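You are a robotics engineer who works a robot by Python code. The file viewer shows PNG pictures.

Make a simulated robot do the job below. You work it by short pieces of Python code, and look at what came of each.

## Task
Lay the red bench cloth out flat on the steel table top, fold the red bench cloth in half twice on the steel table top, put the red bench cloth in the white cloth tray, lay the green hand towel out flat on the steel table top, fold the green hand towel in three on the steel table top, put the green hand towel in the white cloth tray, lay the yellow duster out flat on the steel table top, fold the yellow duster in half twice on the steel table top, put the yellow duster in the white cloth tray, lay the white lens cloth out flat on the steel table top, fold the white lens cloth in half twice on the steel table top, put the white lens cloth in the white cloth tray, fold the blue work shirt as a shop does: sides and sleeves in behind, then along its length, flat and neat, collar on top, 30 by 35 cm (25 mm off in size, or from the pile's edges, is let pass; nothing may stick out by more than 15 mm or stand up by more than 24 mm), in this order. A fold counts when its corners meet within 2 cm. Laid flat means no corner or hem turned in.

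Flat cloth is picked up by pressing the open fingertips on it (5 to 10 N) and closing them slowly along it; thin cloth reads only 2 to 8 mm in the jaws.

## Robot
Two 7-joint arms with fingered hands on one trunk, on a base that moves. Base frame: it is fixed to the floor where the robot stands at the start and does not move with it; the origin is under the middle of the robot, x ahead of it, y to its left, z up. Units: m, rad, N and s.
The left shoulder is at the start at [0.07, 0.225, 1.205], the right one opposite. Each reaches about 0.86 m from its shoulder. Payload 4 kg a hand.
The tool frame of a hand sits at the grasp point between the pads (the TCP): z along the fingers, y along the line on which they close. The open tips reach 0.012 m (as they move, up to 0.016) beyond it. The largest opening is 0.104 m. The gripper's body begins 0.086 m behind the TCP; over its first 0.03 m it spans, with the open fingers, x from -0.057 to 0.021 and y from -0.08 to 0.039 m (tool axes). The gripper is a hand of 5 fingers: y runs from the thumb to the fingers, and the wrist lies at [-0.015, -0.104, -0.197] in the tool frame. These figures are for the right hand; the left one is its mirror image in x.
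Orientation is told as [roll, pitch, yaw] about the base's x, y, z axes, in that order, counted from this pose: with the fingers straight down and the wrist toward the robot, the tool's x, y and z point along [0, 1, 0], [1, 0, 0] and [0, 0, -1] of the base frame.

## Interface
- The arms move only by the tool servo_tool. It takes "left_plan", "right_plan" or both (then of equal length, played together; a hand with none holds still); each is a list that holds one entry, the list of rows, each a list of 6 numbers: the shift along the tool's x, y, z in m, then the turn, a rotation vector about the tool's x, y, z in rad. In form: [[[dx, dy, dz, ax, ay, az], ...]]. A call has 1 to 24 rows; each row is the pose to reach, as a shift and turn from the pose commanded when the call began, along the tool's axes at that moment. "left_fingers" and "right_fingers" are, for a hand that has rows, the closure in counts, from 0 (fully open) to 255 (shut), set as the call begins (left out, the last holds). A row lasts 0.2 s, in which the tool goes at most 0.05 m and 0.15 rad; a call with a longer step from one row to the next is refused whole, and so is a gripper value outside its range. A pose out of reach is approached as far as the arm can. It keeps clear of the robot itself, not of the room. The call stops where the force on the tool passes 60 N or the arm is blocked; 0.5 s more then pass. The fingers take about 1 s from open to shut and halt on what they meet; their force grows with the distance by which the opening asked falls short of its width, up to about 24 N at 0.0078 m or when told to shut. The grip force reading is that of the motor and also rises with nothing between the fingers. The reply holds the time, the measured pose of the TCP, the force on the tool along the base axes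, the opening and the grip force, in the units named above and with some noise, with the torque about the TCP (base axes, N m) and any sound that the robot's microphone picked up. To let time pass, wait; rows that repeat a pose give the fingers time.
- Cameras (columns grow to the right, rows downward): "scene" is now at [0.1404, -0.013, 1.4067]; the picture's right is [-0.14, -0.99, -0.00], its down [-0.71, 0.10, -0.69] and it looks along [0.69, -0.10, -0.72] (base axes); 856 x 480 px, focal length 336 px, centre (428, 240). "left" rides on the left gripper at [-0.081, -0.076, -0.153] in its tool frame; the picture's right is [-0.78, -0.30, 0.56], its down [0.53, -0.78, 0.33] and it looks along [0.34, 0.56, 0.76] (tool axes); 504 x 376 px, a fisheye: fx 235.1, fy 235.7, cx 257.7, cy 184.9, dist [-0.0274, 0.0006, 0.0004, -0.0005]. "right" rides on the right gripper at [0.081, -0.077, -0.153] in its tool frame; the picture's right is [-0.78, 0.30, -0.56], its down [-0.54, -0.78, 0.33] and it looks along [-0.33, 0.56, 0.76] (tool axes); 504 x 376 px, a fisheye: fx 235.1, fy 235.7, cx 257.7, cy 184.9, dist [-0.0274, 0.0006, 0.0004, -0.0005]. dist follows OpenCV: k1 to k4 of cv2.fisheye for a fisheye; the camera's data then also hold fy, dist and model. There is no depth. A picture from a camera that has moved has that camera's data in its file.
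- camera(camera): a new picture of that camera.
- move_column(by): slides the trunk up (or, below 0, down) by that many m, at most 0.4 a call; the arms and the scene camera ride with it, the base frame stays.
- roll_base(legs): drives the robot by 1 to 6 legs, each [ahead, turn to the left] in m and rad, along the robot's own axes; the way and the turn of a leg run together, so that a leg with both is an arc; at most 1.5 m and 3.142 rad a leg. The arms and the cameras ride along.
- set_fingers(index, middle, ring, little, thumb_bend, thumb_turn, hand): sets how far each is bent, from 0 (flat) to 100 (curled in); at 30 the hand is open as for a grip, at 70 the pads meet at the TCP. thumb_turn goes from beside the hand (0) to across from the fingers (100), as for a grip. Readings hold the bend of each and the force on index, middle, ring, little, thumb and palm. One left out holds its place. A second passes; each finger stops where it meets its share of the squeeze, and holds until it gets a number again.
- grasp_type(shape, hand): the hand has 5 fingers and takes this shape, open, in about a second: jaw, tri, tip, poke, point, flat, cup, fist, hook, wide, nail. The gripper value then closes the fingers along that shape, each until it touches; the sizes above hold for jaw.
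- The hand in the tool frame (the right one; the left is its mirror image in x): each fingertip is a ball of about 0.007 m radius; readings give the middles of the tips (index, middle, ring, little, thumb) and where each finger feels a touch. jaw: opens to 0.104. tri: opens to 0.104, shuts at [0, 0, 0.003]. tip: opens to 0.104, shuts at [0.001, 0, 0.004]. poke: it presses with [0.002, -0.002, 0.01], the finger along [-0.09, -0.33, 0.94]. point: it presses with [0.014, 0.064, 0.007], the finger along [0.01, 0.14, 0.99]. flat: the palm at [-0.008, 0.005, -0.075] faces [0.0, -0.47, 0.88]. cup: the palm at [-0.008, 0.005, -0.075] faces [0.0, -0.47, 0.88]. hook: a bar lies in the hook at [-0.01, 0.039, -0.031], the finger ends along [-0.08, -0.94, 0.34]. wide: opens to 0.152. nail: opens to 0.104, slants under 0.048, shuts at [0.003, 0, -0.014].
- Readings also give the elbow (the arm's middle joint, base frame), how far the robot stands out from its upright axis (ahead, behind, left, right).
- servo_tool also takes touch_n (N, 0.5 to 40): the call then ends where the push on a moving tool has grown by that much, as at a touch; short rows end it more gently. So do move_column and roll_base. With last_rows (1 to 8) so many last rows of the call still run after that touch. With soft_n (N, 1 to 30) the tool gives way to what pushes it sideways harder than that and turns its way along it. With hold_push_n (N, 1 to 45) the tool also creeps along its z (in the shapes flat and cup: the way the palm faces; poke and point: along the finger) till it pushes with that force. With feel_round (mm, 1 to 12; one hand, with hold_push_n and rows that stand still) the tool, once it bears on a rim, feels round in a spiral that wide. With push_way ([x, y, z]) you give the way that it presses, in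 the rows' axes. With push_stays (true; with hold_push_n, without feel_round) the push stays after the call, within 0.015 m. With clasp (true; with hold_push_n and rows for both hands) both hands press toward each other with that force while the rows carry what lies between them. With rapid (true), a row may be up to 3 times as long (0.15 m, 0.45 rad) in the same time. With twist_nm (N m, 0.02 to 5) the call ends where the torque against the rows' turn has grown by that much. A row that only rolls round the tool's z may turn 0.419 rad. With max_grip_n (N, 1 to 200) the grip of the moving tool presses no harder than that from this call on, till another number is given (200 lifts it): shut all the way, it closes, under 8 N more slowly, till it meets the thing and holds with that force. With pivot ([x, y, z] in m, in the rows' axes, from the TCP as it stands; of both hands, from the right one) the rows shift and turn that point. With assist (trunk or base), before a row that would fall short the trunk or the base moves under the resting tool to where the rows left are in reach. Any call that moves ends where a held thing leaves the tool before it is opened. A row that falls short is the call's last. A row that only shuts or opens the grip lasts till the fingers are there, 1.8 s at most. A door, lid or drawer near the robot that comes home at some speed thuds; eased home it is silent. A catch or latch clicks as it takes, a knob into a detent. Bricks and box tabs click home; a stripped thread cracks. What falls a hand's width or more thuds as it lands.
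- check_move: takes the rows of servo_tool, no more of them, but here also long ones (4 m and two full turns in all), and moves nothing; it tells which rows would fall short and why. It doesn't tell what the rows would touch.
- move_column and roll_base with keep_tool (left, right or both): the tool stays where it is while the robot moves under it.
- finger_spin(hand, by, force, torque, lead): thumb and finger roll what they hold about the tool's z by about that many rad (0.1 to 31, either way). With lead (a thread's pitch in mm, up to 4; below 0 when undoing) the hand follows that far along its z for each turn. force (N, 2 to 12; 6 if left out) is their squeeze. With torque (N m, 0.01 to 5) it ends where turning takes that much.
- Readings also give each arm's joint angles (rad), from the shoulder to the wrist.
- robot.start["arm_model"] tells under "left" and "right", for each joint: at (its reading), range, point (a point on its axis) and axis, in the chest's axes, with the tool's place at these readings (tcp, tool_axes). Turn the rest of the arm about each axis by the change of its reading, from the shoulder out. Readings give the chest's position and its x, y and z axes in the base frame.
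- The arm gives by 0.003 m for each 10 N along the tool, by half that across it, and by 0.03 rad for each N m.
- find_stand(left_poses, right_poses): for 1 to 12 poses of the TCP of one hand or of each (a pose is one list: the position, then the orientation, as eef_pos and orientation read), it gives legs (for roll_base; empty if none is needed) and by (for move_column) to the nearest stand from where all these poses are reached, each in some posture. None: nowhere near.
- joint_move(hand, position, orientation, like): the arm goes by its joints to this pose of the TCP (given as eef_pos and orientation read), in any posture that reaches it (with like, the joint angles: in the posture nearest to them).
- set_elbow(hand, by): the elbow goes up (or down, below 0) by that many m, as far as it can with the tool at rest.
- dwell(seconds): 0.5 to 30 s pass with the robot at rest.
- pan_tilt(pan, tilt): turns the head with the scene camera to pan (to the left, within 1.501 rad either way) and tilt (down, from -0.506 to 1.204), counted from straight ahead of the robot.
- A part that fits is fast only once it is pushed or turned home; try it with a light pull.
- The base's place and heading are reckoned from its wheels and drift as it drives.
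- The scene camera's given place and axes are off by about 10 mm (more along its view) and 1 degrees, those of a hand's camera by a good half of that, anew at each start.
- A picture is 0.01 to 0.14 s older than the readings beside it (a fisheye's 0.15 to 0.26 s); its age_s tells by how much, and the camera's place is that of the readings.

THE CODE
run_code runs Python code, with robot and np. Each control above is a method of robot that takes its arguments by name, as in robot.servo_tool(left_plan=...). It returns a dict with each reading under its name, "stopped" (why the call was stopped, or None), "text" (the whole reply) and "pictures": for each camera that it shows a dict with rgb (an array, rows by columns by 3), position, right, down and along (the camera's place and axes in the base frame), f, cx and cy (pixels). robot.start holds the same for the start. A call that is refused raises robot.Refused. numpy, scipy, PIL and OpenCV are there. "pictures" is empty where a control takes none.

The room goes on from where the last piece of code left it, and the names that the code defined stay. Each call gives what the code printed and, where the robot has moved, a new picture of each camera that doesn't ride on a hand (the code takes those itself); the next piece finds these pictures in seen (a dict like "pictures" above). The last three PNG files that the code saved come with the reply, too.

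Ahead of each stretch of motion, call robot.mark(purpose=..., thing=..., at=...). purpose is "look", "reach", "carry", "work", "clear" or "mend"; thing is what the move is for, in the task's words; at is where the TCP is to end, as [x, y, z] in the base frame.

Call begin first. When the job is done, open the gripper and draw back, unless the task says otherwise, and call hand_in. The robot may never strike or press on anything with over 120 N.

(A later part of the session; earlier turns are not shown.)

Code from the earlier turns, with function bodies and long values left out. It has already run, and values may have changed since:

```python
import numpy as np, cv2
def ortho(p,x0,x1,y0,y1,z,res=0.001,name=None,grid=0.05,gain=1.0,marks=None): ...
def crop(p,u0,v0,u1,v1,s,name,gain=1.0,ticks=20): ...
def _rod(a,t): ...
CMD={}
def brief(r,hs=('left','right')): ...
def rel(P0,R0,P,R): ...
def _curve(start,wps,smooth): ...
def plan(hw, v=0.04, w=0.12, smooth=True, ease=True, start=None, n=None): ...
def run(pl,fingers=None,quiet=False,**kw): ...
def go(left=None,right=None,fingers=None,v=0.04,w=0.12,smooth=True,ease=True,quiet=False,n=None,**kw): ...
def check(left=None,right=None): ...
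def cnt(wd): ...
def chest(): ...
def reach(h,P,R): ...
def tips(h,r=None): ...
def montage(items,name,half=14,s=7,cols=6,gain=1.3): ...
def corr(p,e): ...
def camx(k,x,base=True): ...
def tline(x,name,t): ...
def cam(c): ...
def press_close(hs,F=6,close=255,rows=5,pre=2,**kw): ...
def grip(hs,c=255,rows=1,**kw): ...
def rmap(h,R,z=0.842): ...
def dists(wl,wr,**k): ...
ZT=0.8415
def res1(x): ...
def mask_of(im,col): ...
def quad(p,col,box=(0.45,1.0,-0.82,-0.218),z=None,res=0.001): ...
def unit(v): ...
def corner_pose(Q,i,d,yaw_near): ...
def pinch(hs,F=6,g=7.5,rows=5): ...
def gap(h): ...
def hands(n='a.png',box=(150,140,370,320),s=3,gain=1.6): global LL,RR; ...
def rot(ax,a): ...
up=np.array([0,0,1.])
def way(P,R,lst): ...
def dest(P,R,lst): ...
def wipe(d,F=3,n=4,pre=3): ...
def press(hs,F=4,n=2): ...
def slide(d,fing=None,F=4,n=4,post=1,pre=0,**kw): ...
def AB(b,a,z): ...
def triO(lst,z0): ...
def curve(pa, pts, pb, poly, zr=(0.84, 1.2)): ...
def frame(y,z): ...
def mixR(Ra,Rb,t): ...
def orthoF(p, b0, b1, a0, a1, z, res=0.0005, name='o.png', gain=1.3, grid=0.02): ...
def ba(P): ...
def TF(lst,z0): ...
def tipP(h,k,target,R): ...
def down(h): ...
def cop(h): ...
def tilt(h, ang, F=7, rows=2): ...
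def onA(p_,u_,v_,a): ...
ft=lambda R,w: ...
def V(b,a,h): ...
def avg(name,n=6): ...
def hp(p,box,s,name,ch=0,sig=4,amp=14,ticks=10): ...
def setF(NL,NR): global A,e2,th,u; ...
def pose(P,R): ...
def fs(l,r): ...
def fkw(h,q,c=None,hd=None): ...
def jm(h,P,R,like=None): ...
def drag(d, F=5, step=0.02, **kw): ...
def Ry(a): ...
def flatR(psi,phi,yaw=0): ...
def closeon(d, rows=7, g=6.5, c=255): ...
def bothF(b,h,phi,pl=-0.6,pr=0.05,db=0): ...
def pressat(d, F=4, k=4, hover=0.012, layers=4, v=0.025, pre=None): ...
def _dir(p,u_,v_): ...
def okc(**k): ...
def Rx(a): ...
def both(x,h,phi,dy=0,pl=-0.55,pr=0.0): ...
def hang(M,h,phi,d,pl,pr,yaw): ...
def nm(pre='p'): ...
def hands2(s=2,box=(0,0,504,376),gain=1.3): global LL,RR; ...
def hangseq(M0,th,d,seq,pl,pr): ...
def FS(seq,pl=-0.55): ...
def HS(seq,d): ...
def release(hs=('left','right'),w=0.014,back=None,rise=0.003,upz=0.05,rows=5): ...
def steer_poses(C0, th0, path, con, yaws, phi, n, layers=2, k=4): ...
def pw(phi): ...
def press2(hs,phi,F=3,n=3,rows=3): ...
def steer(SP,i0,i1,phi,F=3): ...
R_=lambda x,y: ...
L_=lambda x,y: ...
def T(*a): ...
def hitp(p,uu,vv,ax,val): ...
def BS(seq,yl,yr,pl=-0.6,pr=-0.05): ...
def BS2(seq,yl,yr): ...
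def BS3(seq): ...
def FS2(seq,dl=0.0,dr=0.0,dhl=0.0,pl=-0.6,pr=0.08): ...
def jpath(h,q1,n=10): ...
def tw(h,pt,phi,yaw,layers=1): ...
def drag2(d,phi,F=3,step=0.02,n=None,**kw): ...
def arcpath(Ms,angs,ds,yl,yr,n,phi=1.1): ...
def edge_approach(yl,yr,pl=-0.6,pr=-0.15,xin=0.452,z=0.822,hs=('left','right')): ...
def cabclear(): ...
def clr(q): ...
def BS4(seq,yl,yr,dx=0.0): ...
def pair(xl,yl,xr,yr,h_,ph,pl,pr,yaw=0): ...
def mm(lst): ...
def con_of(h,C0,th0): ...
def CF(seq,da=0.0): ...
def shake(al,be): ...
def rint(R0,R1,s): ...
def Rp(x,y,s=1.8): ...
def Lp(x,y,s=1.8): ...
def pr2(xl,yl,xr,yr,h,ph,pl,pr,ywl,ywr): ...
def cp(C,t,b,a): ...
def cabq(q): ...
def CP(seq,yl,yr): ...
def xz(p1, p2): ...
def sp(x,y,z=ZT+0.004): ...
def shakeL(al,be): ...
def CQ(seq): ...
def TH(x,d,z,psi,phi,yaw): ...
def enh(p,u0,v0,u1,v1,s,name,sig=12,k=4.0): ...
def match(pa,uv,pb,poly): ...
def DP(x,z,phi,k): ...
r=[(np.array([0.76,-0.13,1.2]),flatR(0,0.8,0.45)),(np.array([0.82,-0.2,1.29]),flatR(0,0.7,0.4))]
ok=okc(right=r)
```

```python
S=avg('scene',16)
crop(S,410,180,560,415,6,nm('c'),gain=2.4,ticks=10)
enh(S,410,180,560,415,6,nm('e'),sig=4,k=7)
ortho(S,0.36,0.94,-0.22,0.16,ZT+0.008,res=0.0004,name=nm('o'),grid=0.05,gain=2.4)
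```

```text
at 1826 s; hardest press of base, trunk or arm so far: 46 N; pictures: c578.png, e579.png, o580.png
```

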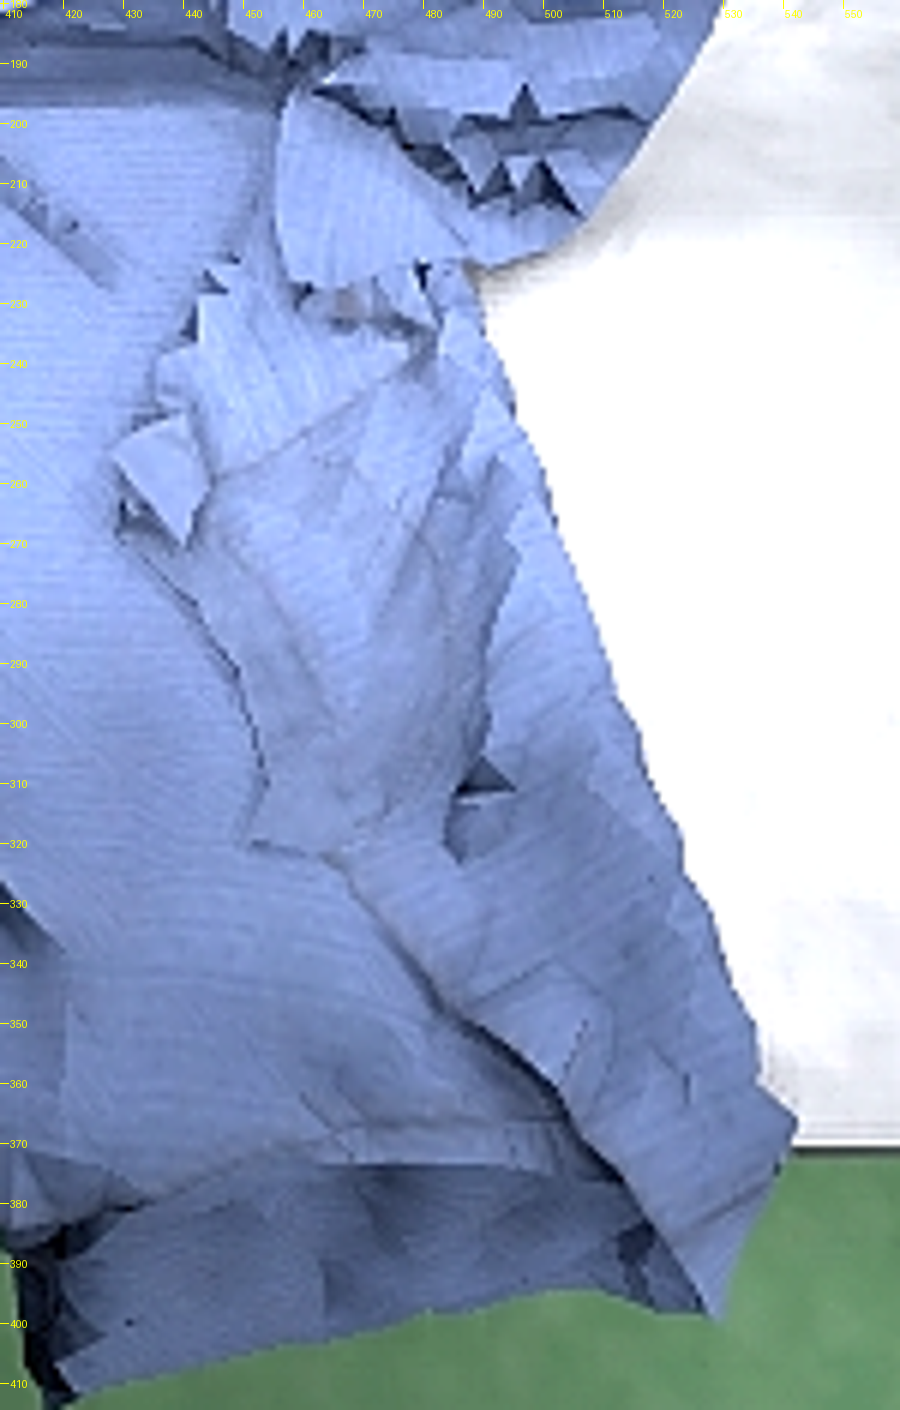

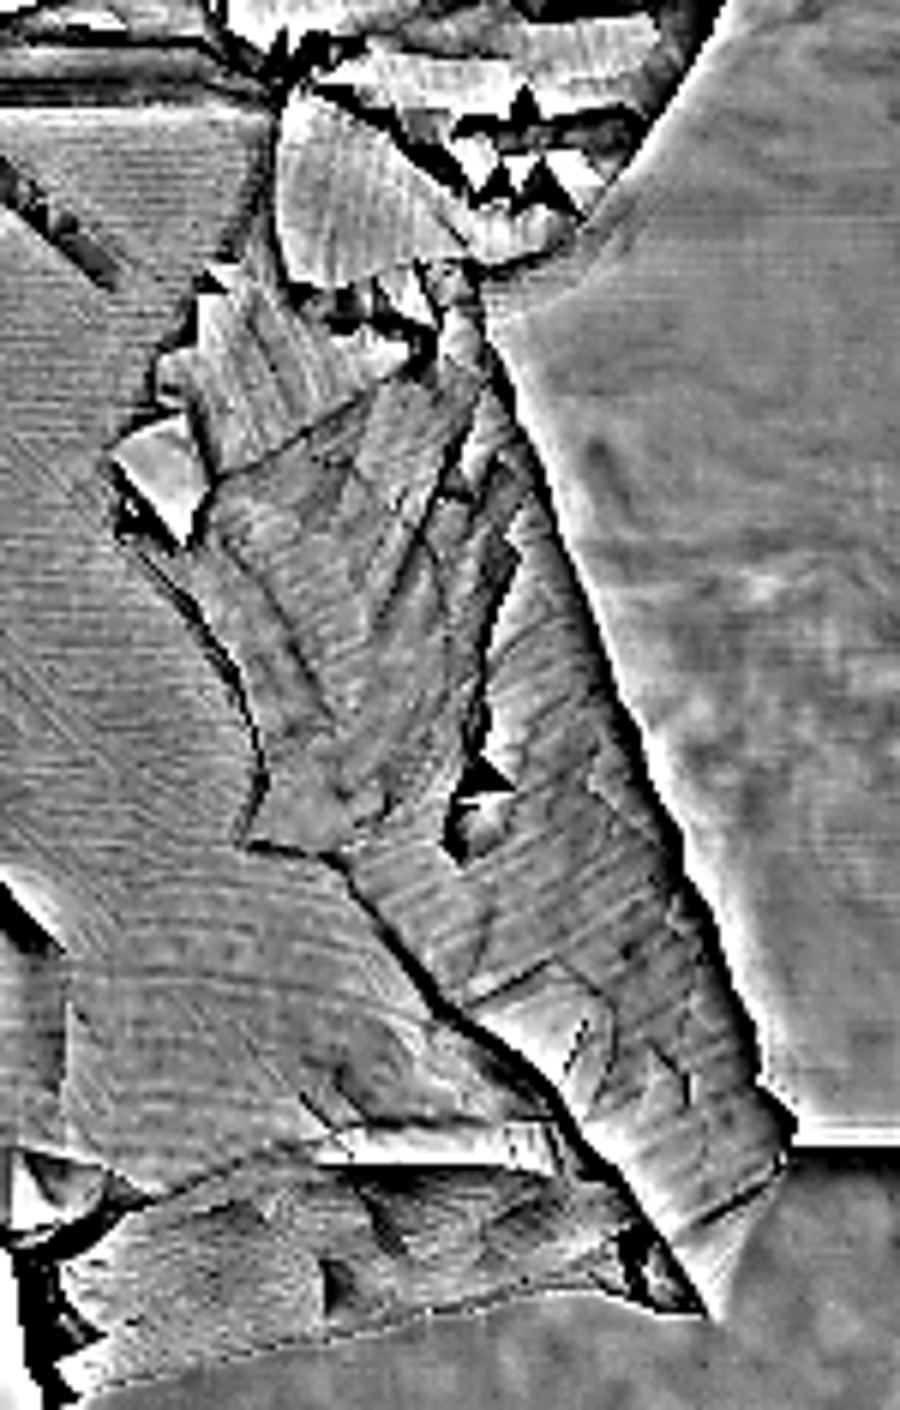

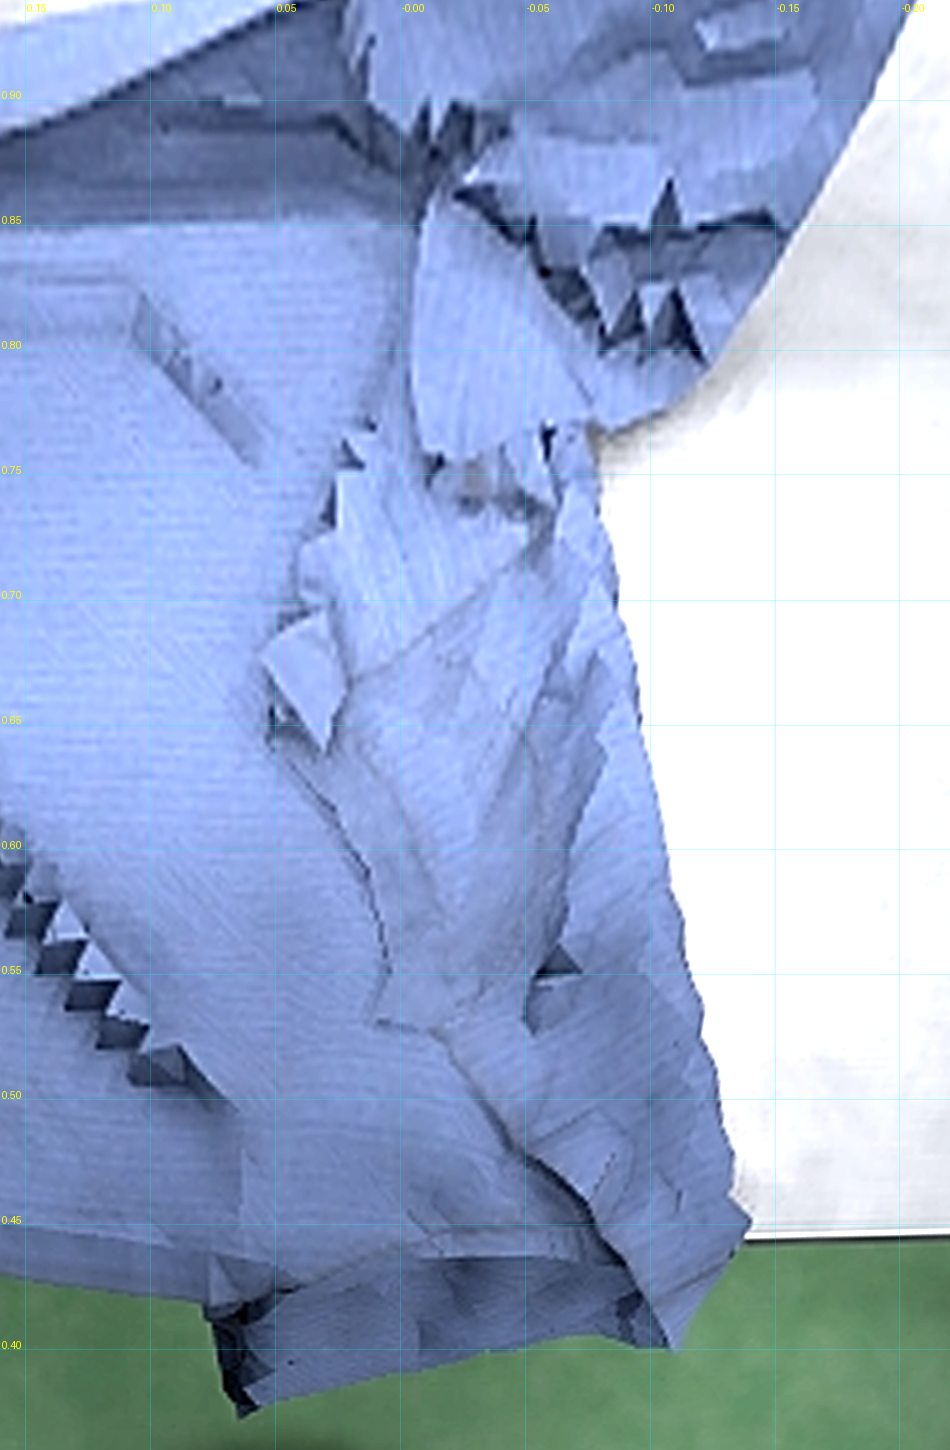

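```python
robot.mark(purpose='reach',thing='blue work shirt',at=[0.58,0.05,0.93])
P0,R0=CMD['left']
go(left=[(P0+np.array([0.01,0.004,-0.012]),R0)],v=0.015,quiet=True)
release(hs=('left',),w=0.04,rise=0.003,rows=4)
P0,R0=CMD['left']
l=[(P0+np.array([0.0,0.025,0.04]),R0),(np.array([0.72,0.25,0.97]),flatR(-0.1,1.1,-0.7)),(np.array([0.59,0.07,0.92]),flatR(0,1.1,-1.1))]
ok=okc(left=l); print(ok)
if ok:
    go(left=l,v=0.04,fingers={'left':cnt(0.03)})
    S=avg('scene',4); crop(S,200,120,620,420,4,nm('c'),gain=2.4,ticks=20)
    LL=avg('left',6); crop(LL,100,0,504,376,4,nm('c'),gain=2.0,ticks=20)
```

```text
SHORT left 0.0106 0.002
left p [0.8868, 0.3905, 0.8695] o [-0.298, -0.371, -0.25] F [-0.5, -0.6, -0.7] w 0.0001 gf 13.7 ff [0.1, 0.0, 0.0, 0.0, 0.1, 0.0] el [0.4692, 0.4024, 1.1036]
t 1826.5 stopped None 
[[0.0553, 0.0574]]
True
left p [0.5885, 0.0684, 0.9212] o [-0.002, -0.469, -1.097] F [0.5, 0.6, 0.2] w 0.0282 gf 0.0 ff [0.0, 0.1, 0.0, 0.0, 0.0, 0.1] el [0.3666, 0.5067, 1.0753]
t 1832.2 stopped None
at 1832 s; hardest press of base, trunk or arm so far: 46 N; pictures: scene, c581.png, c582.png
```

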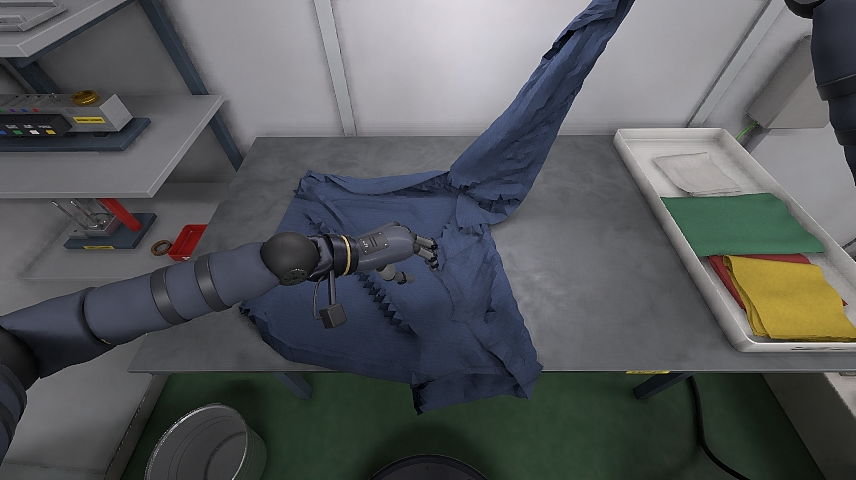

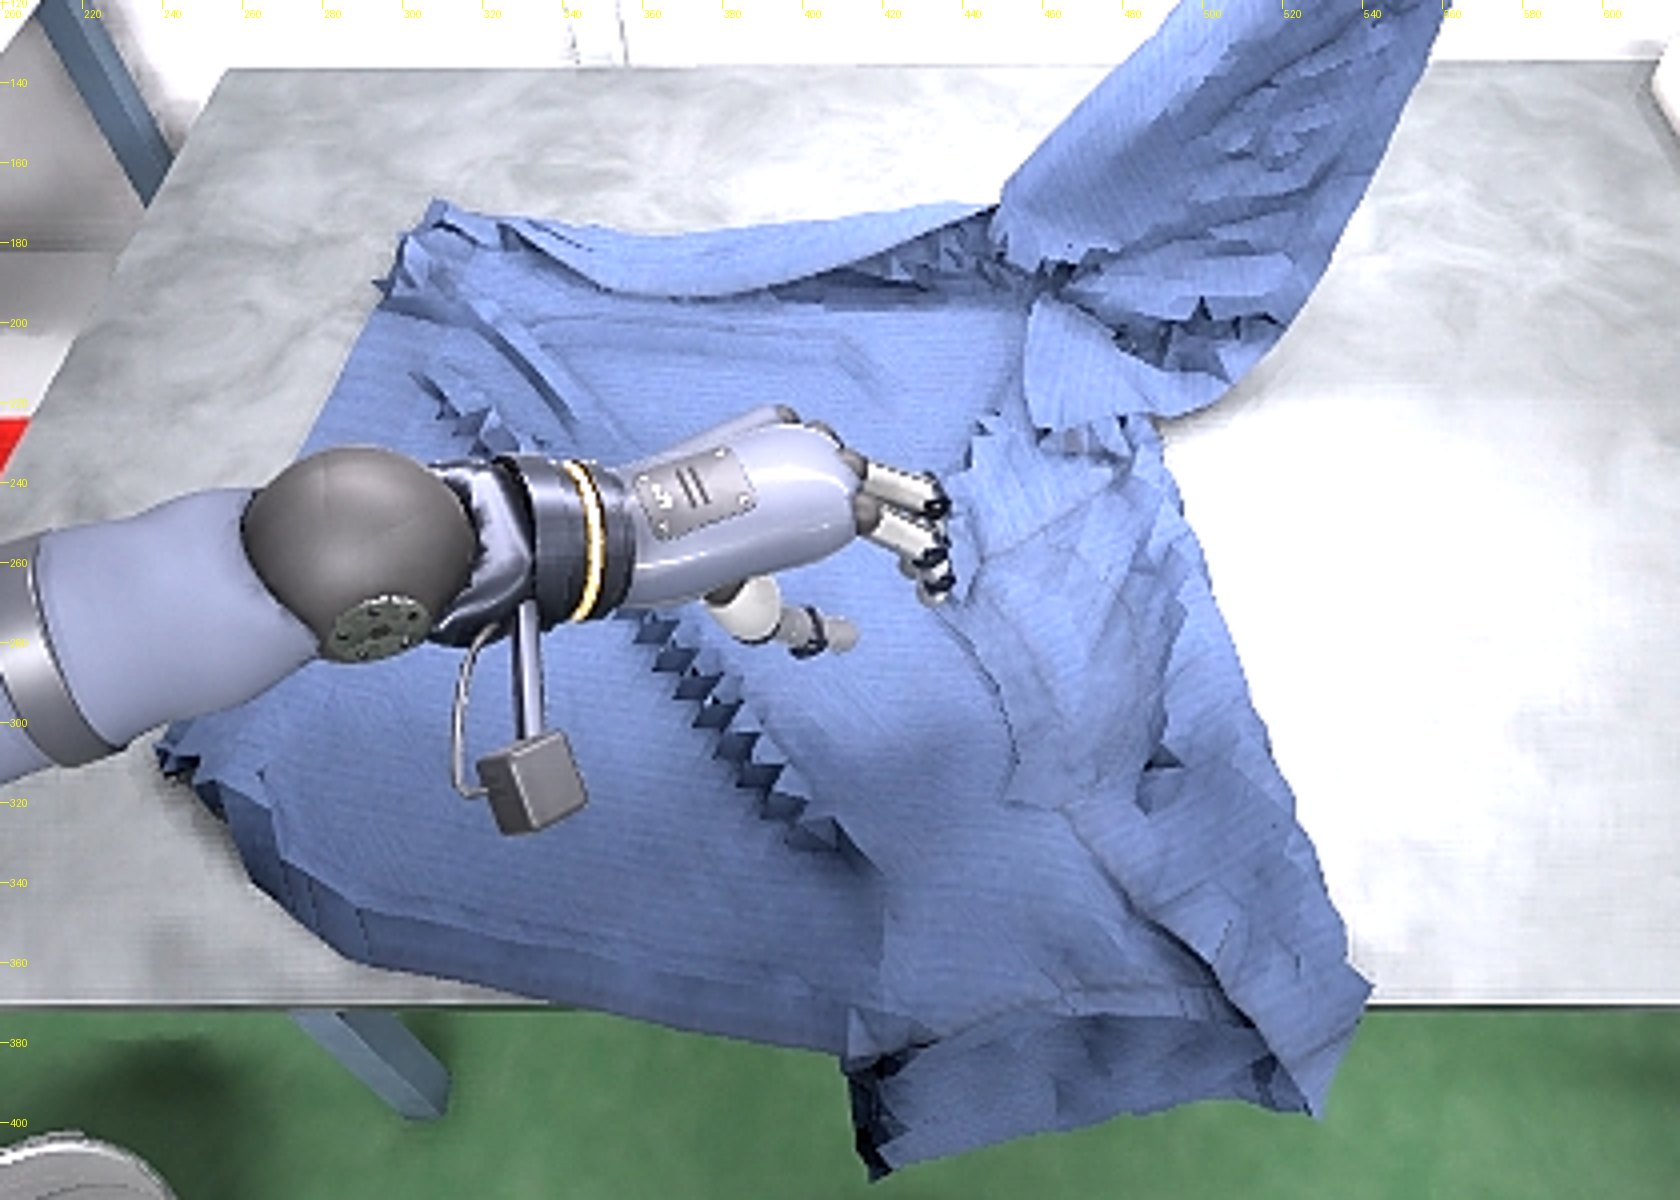

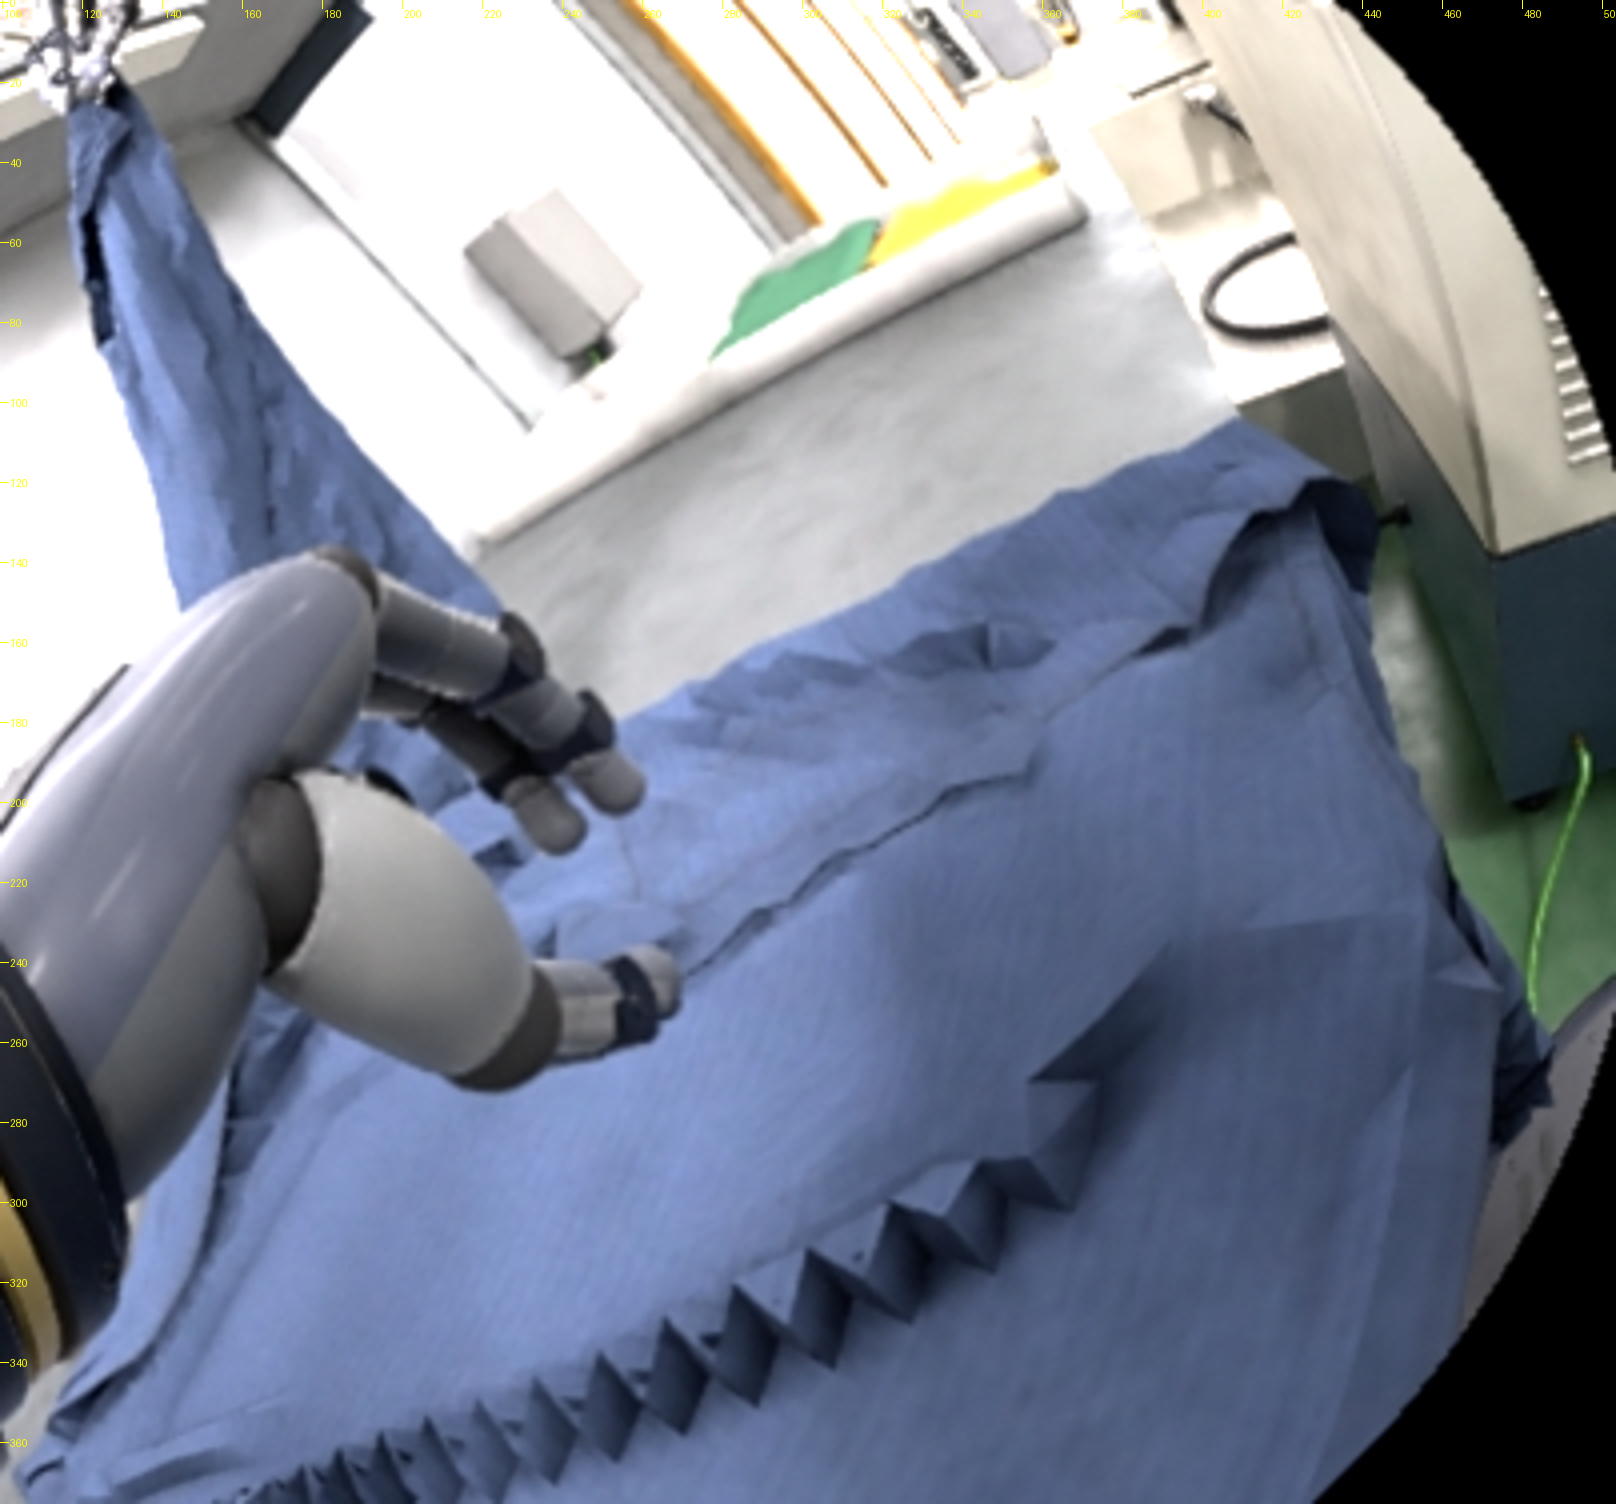

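```python
crop(LL,200,190,320,270,10,nm('c'),gain=2.0,ticks=10)
T((S,440,270),(LL,269,231)); T((S,439,249),(LL,238,230)); T((S,451,320),(LL,357,194)); T((S,445,259),(LL,259,224))
print(tips('left'))
```

```text
[0.6375 0.0312 0.8542] [0.0007, 0.0007]
[0.6803 0.0339 0.8679] [0.0009, 0.0009]
[0.5231 0.0111 0.864 ] [0.0009, 0.0009]
[0.6605 0.0201 0.8573] [0.0014, 0.0014]
[[0.5914 0.0454 0.9279]
 [0.6062 0.0526 0.9273]
 [0.5967 0.108  0.9685]
 [0.6055 0.1168 0.9726]
 [0.5798 0.0859 0.9076]]
at 1832 s; hardest press of base, trunk or arm so far: 46 N; pictures: c583.png
```

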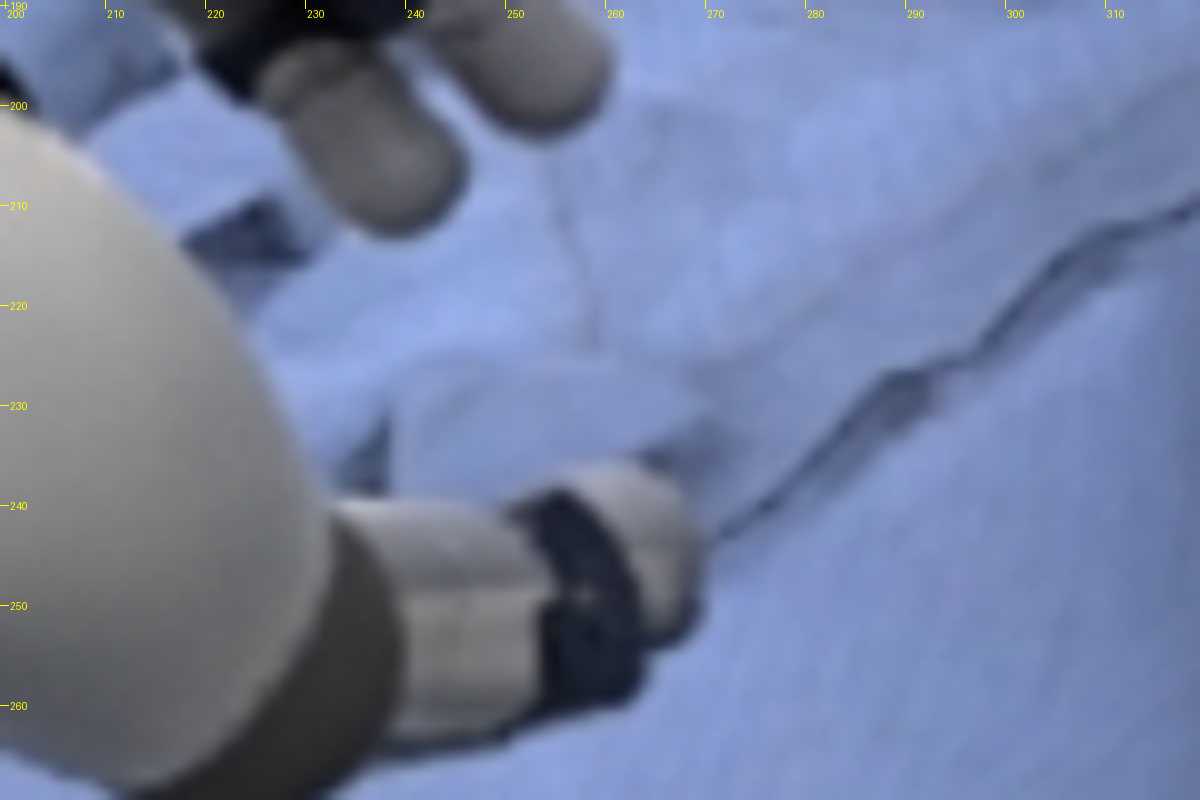

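```python
Rg=flatR(0,1.45,-1.25); Pg=np.array([0.660,0.036,0.862])
l=[(Pg+up*0.035,Rg),(Pg,Rg)]
ok=okc(left=l); print(ok)
if ok:
    go(left=l,v=0.025,fingers={'left':cnt(0.04)})
    print(tips('left'))
    LL=avg('left',2); crop(LL,160,130,360,320,5,nm('c'),gain=2.0,ticks=20)
```

```text
True
left p [0.6592, 0.0344, 0.8642] o [-0.002, -0.122, -1.249] F [-0.9, 0.3, -1.6] w 0.0369 gf 0.0 ff [0.0, 0.0, 0.0, 0.0, 0.0, 0.0] el [0.4589, 0.4126, 1.0961]
t 1834.2 stopped None 
[[0.6603 0.0052 0.8629]
 [0.6763 0.0105 0.8634]
 [0.6789 0.0552 0.9194]
 [0.6896 0.061  0.9246]
 [0.6508 0.0598 0.8576]]
at 1835 s; hardest press of base, trunk or arm so far: 46 N; pictures: scene, c584.png
```

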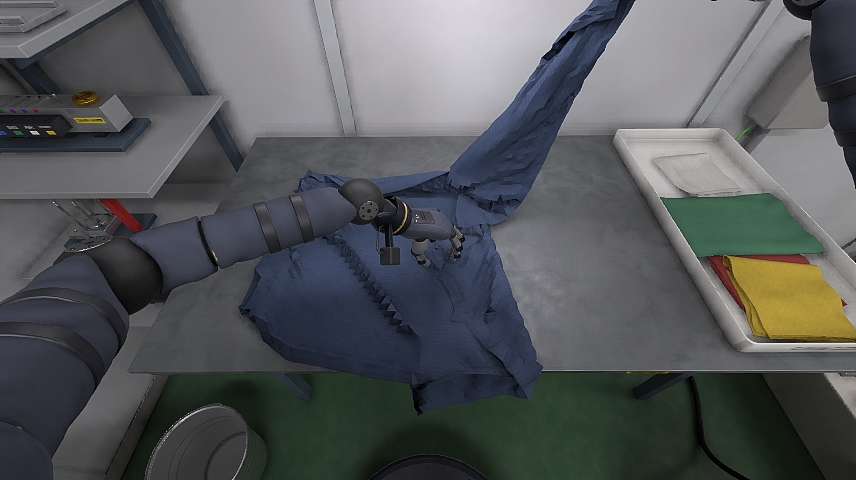

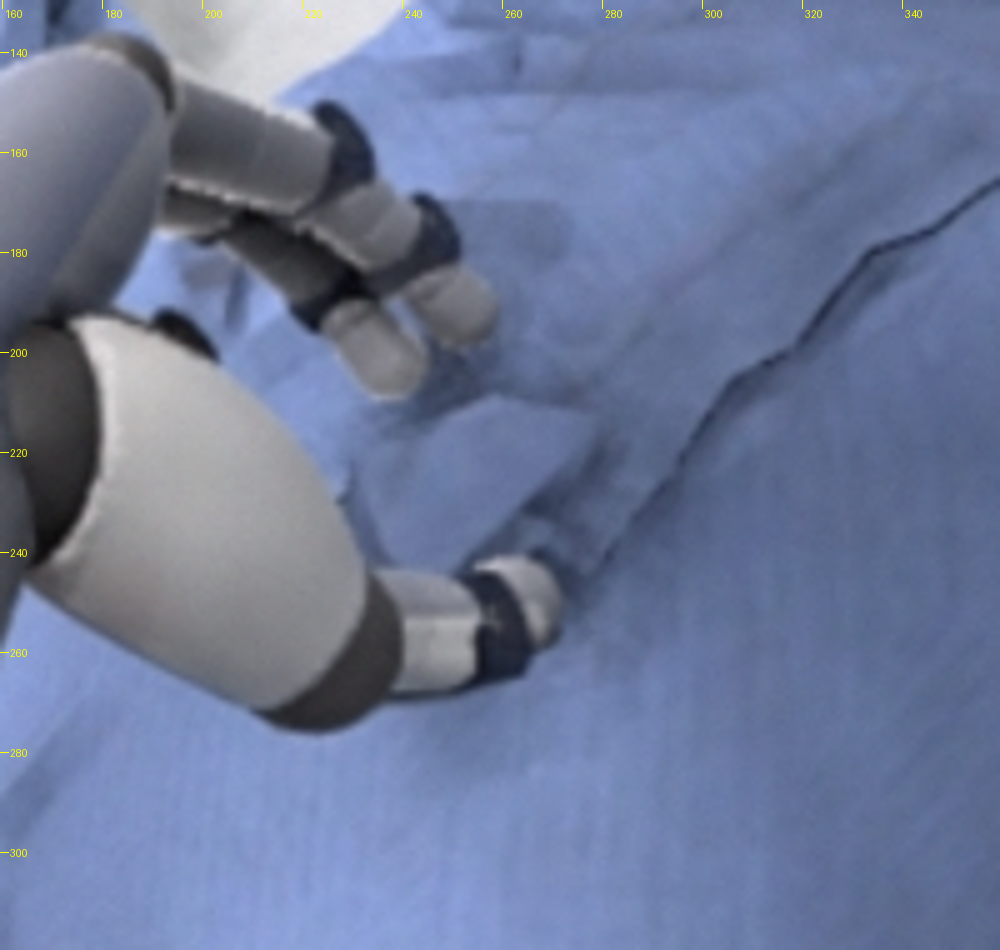

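```python
closeon({'left':[Pg-up*0.004,Pg-up*0.004]},rows=9,g=10)
robot.mark(purpose='work',thing='blue work shirt',at=[0.72,-0.23,0.87])
P0,R0=CMD['left']
go(left=[(P0+np.array([0.0,-0.025,0.05]),R0)],v=0.02)
print(gap('left'))
LL=avg('left',2); crop(LL,100,60,440,360,4,nm('c'),gain=2.0,ticks=20)
```

```text
left p [0.6603, 0.0349, 0.8605] o [-0.002, -0.122, -1.247] F [-0.3, -0.4, 0.0] w 0.0 gf 9.6 ff [0.0, 0.1, 0.0, 0.1, 0.1, 0.1] el [0.4573, 0.412, 1.0946]
t 1836.8 stopped None 
left gap [0.0159, 0.019]
left p [0.6604, 0.0115, 0.9096] o [-0.002, -0.122, -1.247] F [1.0, 0.2, 0.2] w 0.0 gf 10.4 ff [0.1, 0.1, 0.0, 0.0, 0.0, 0.1] el [0.4746, 0.4024, 1.115]
t 1838.6 stopped None 
[0.0149, 0.0182]
at 1839 s; hardest press of base, trunk or arm so far: 46 N; pictures: scene, c585.png
```

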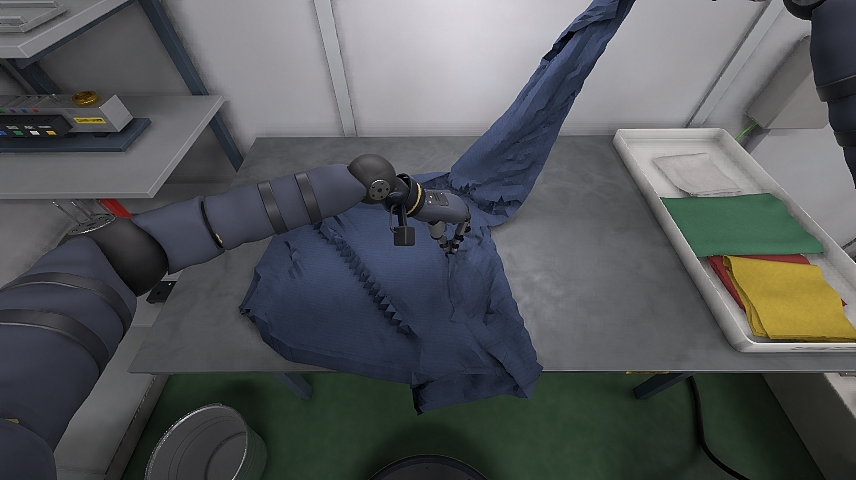

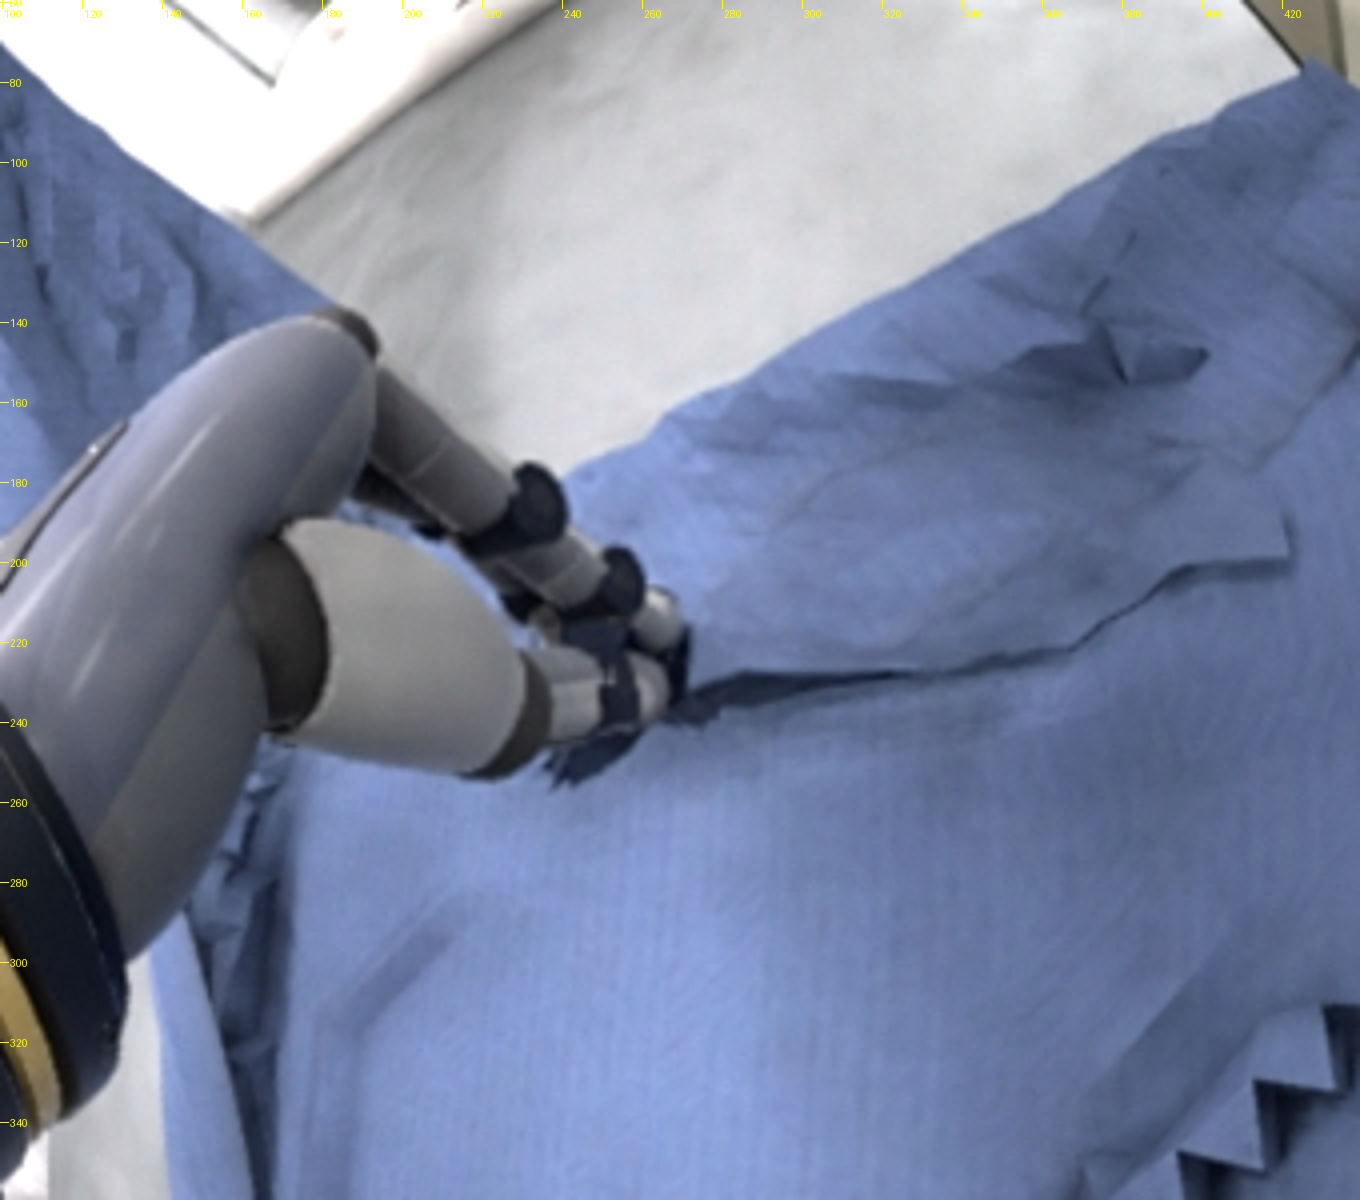

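```python
l=[(np.array([0.675,-0.07,0.955]),flatR(0,1.3,-1.2)),(np.array([0.70,-0.17,0.935]),flatR(0,1.2,-1.15)),(np.array([0.715,-0.235,0.878]),flatR(0,1.15,-1.1))]
ok=okc(left=l); print(ok)
if not ok:
    l=[(np.array([0.675,-0.07,0.955]),flatR(0,1.2,-1.2)),(np.array([0.70,-0.17,0.935]),flatR(0,1.0,-1.15)),(np.array([0.715,-0.235,0.878]),flatR(0,0.9,-1.1))]
    ok=okc(left=l); print(ok)
if ok:
    go(left=l,v=0.025)
    print(gap('left'))
    S=avg('scene',4); crop(S,220,100,660,420,4,nm('c'),gain=2.4,ticks=20)
    LL=avg('left',3); crop(LL,0,0,504,376,3,nm('c'),gain=2.0,ticks=20)
```

```text
True
left p [0.7139, -0.2345, 0.875] o [0.003, -0.422, -1.102] F [0.8, -0.2, 0.3] w 0.0 gf 10.0 ff [0.0, 0.0, 0.0, 0.0, 0.1, 0.0] el [0.466, 0.1742, 1.0828]
t 1842.2 stopped None 
[0.0149, 0.0182]
at 1843 s; hardest press of base, trunk or arm so far: 46 N; pictures: scene, c586.png, c587.png
```

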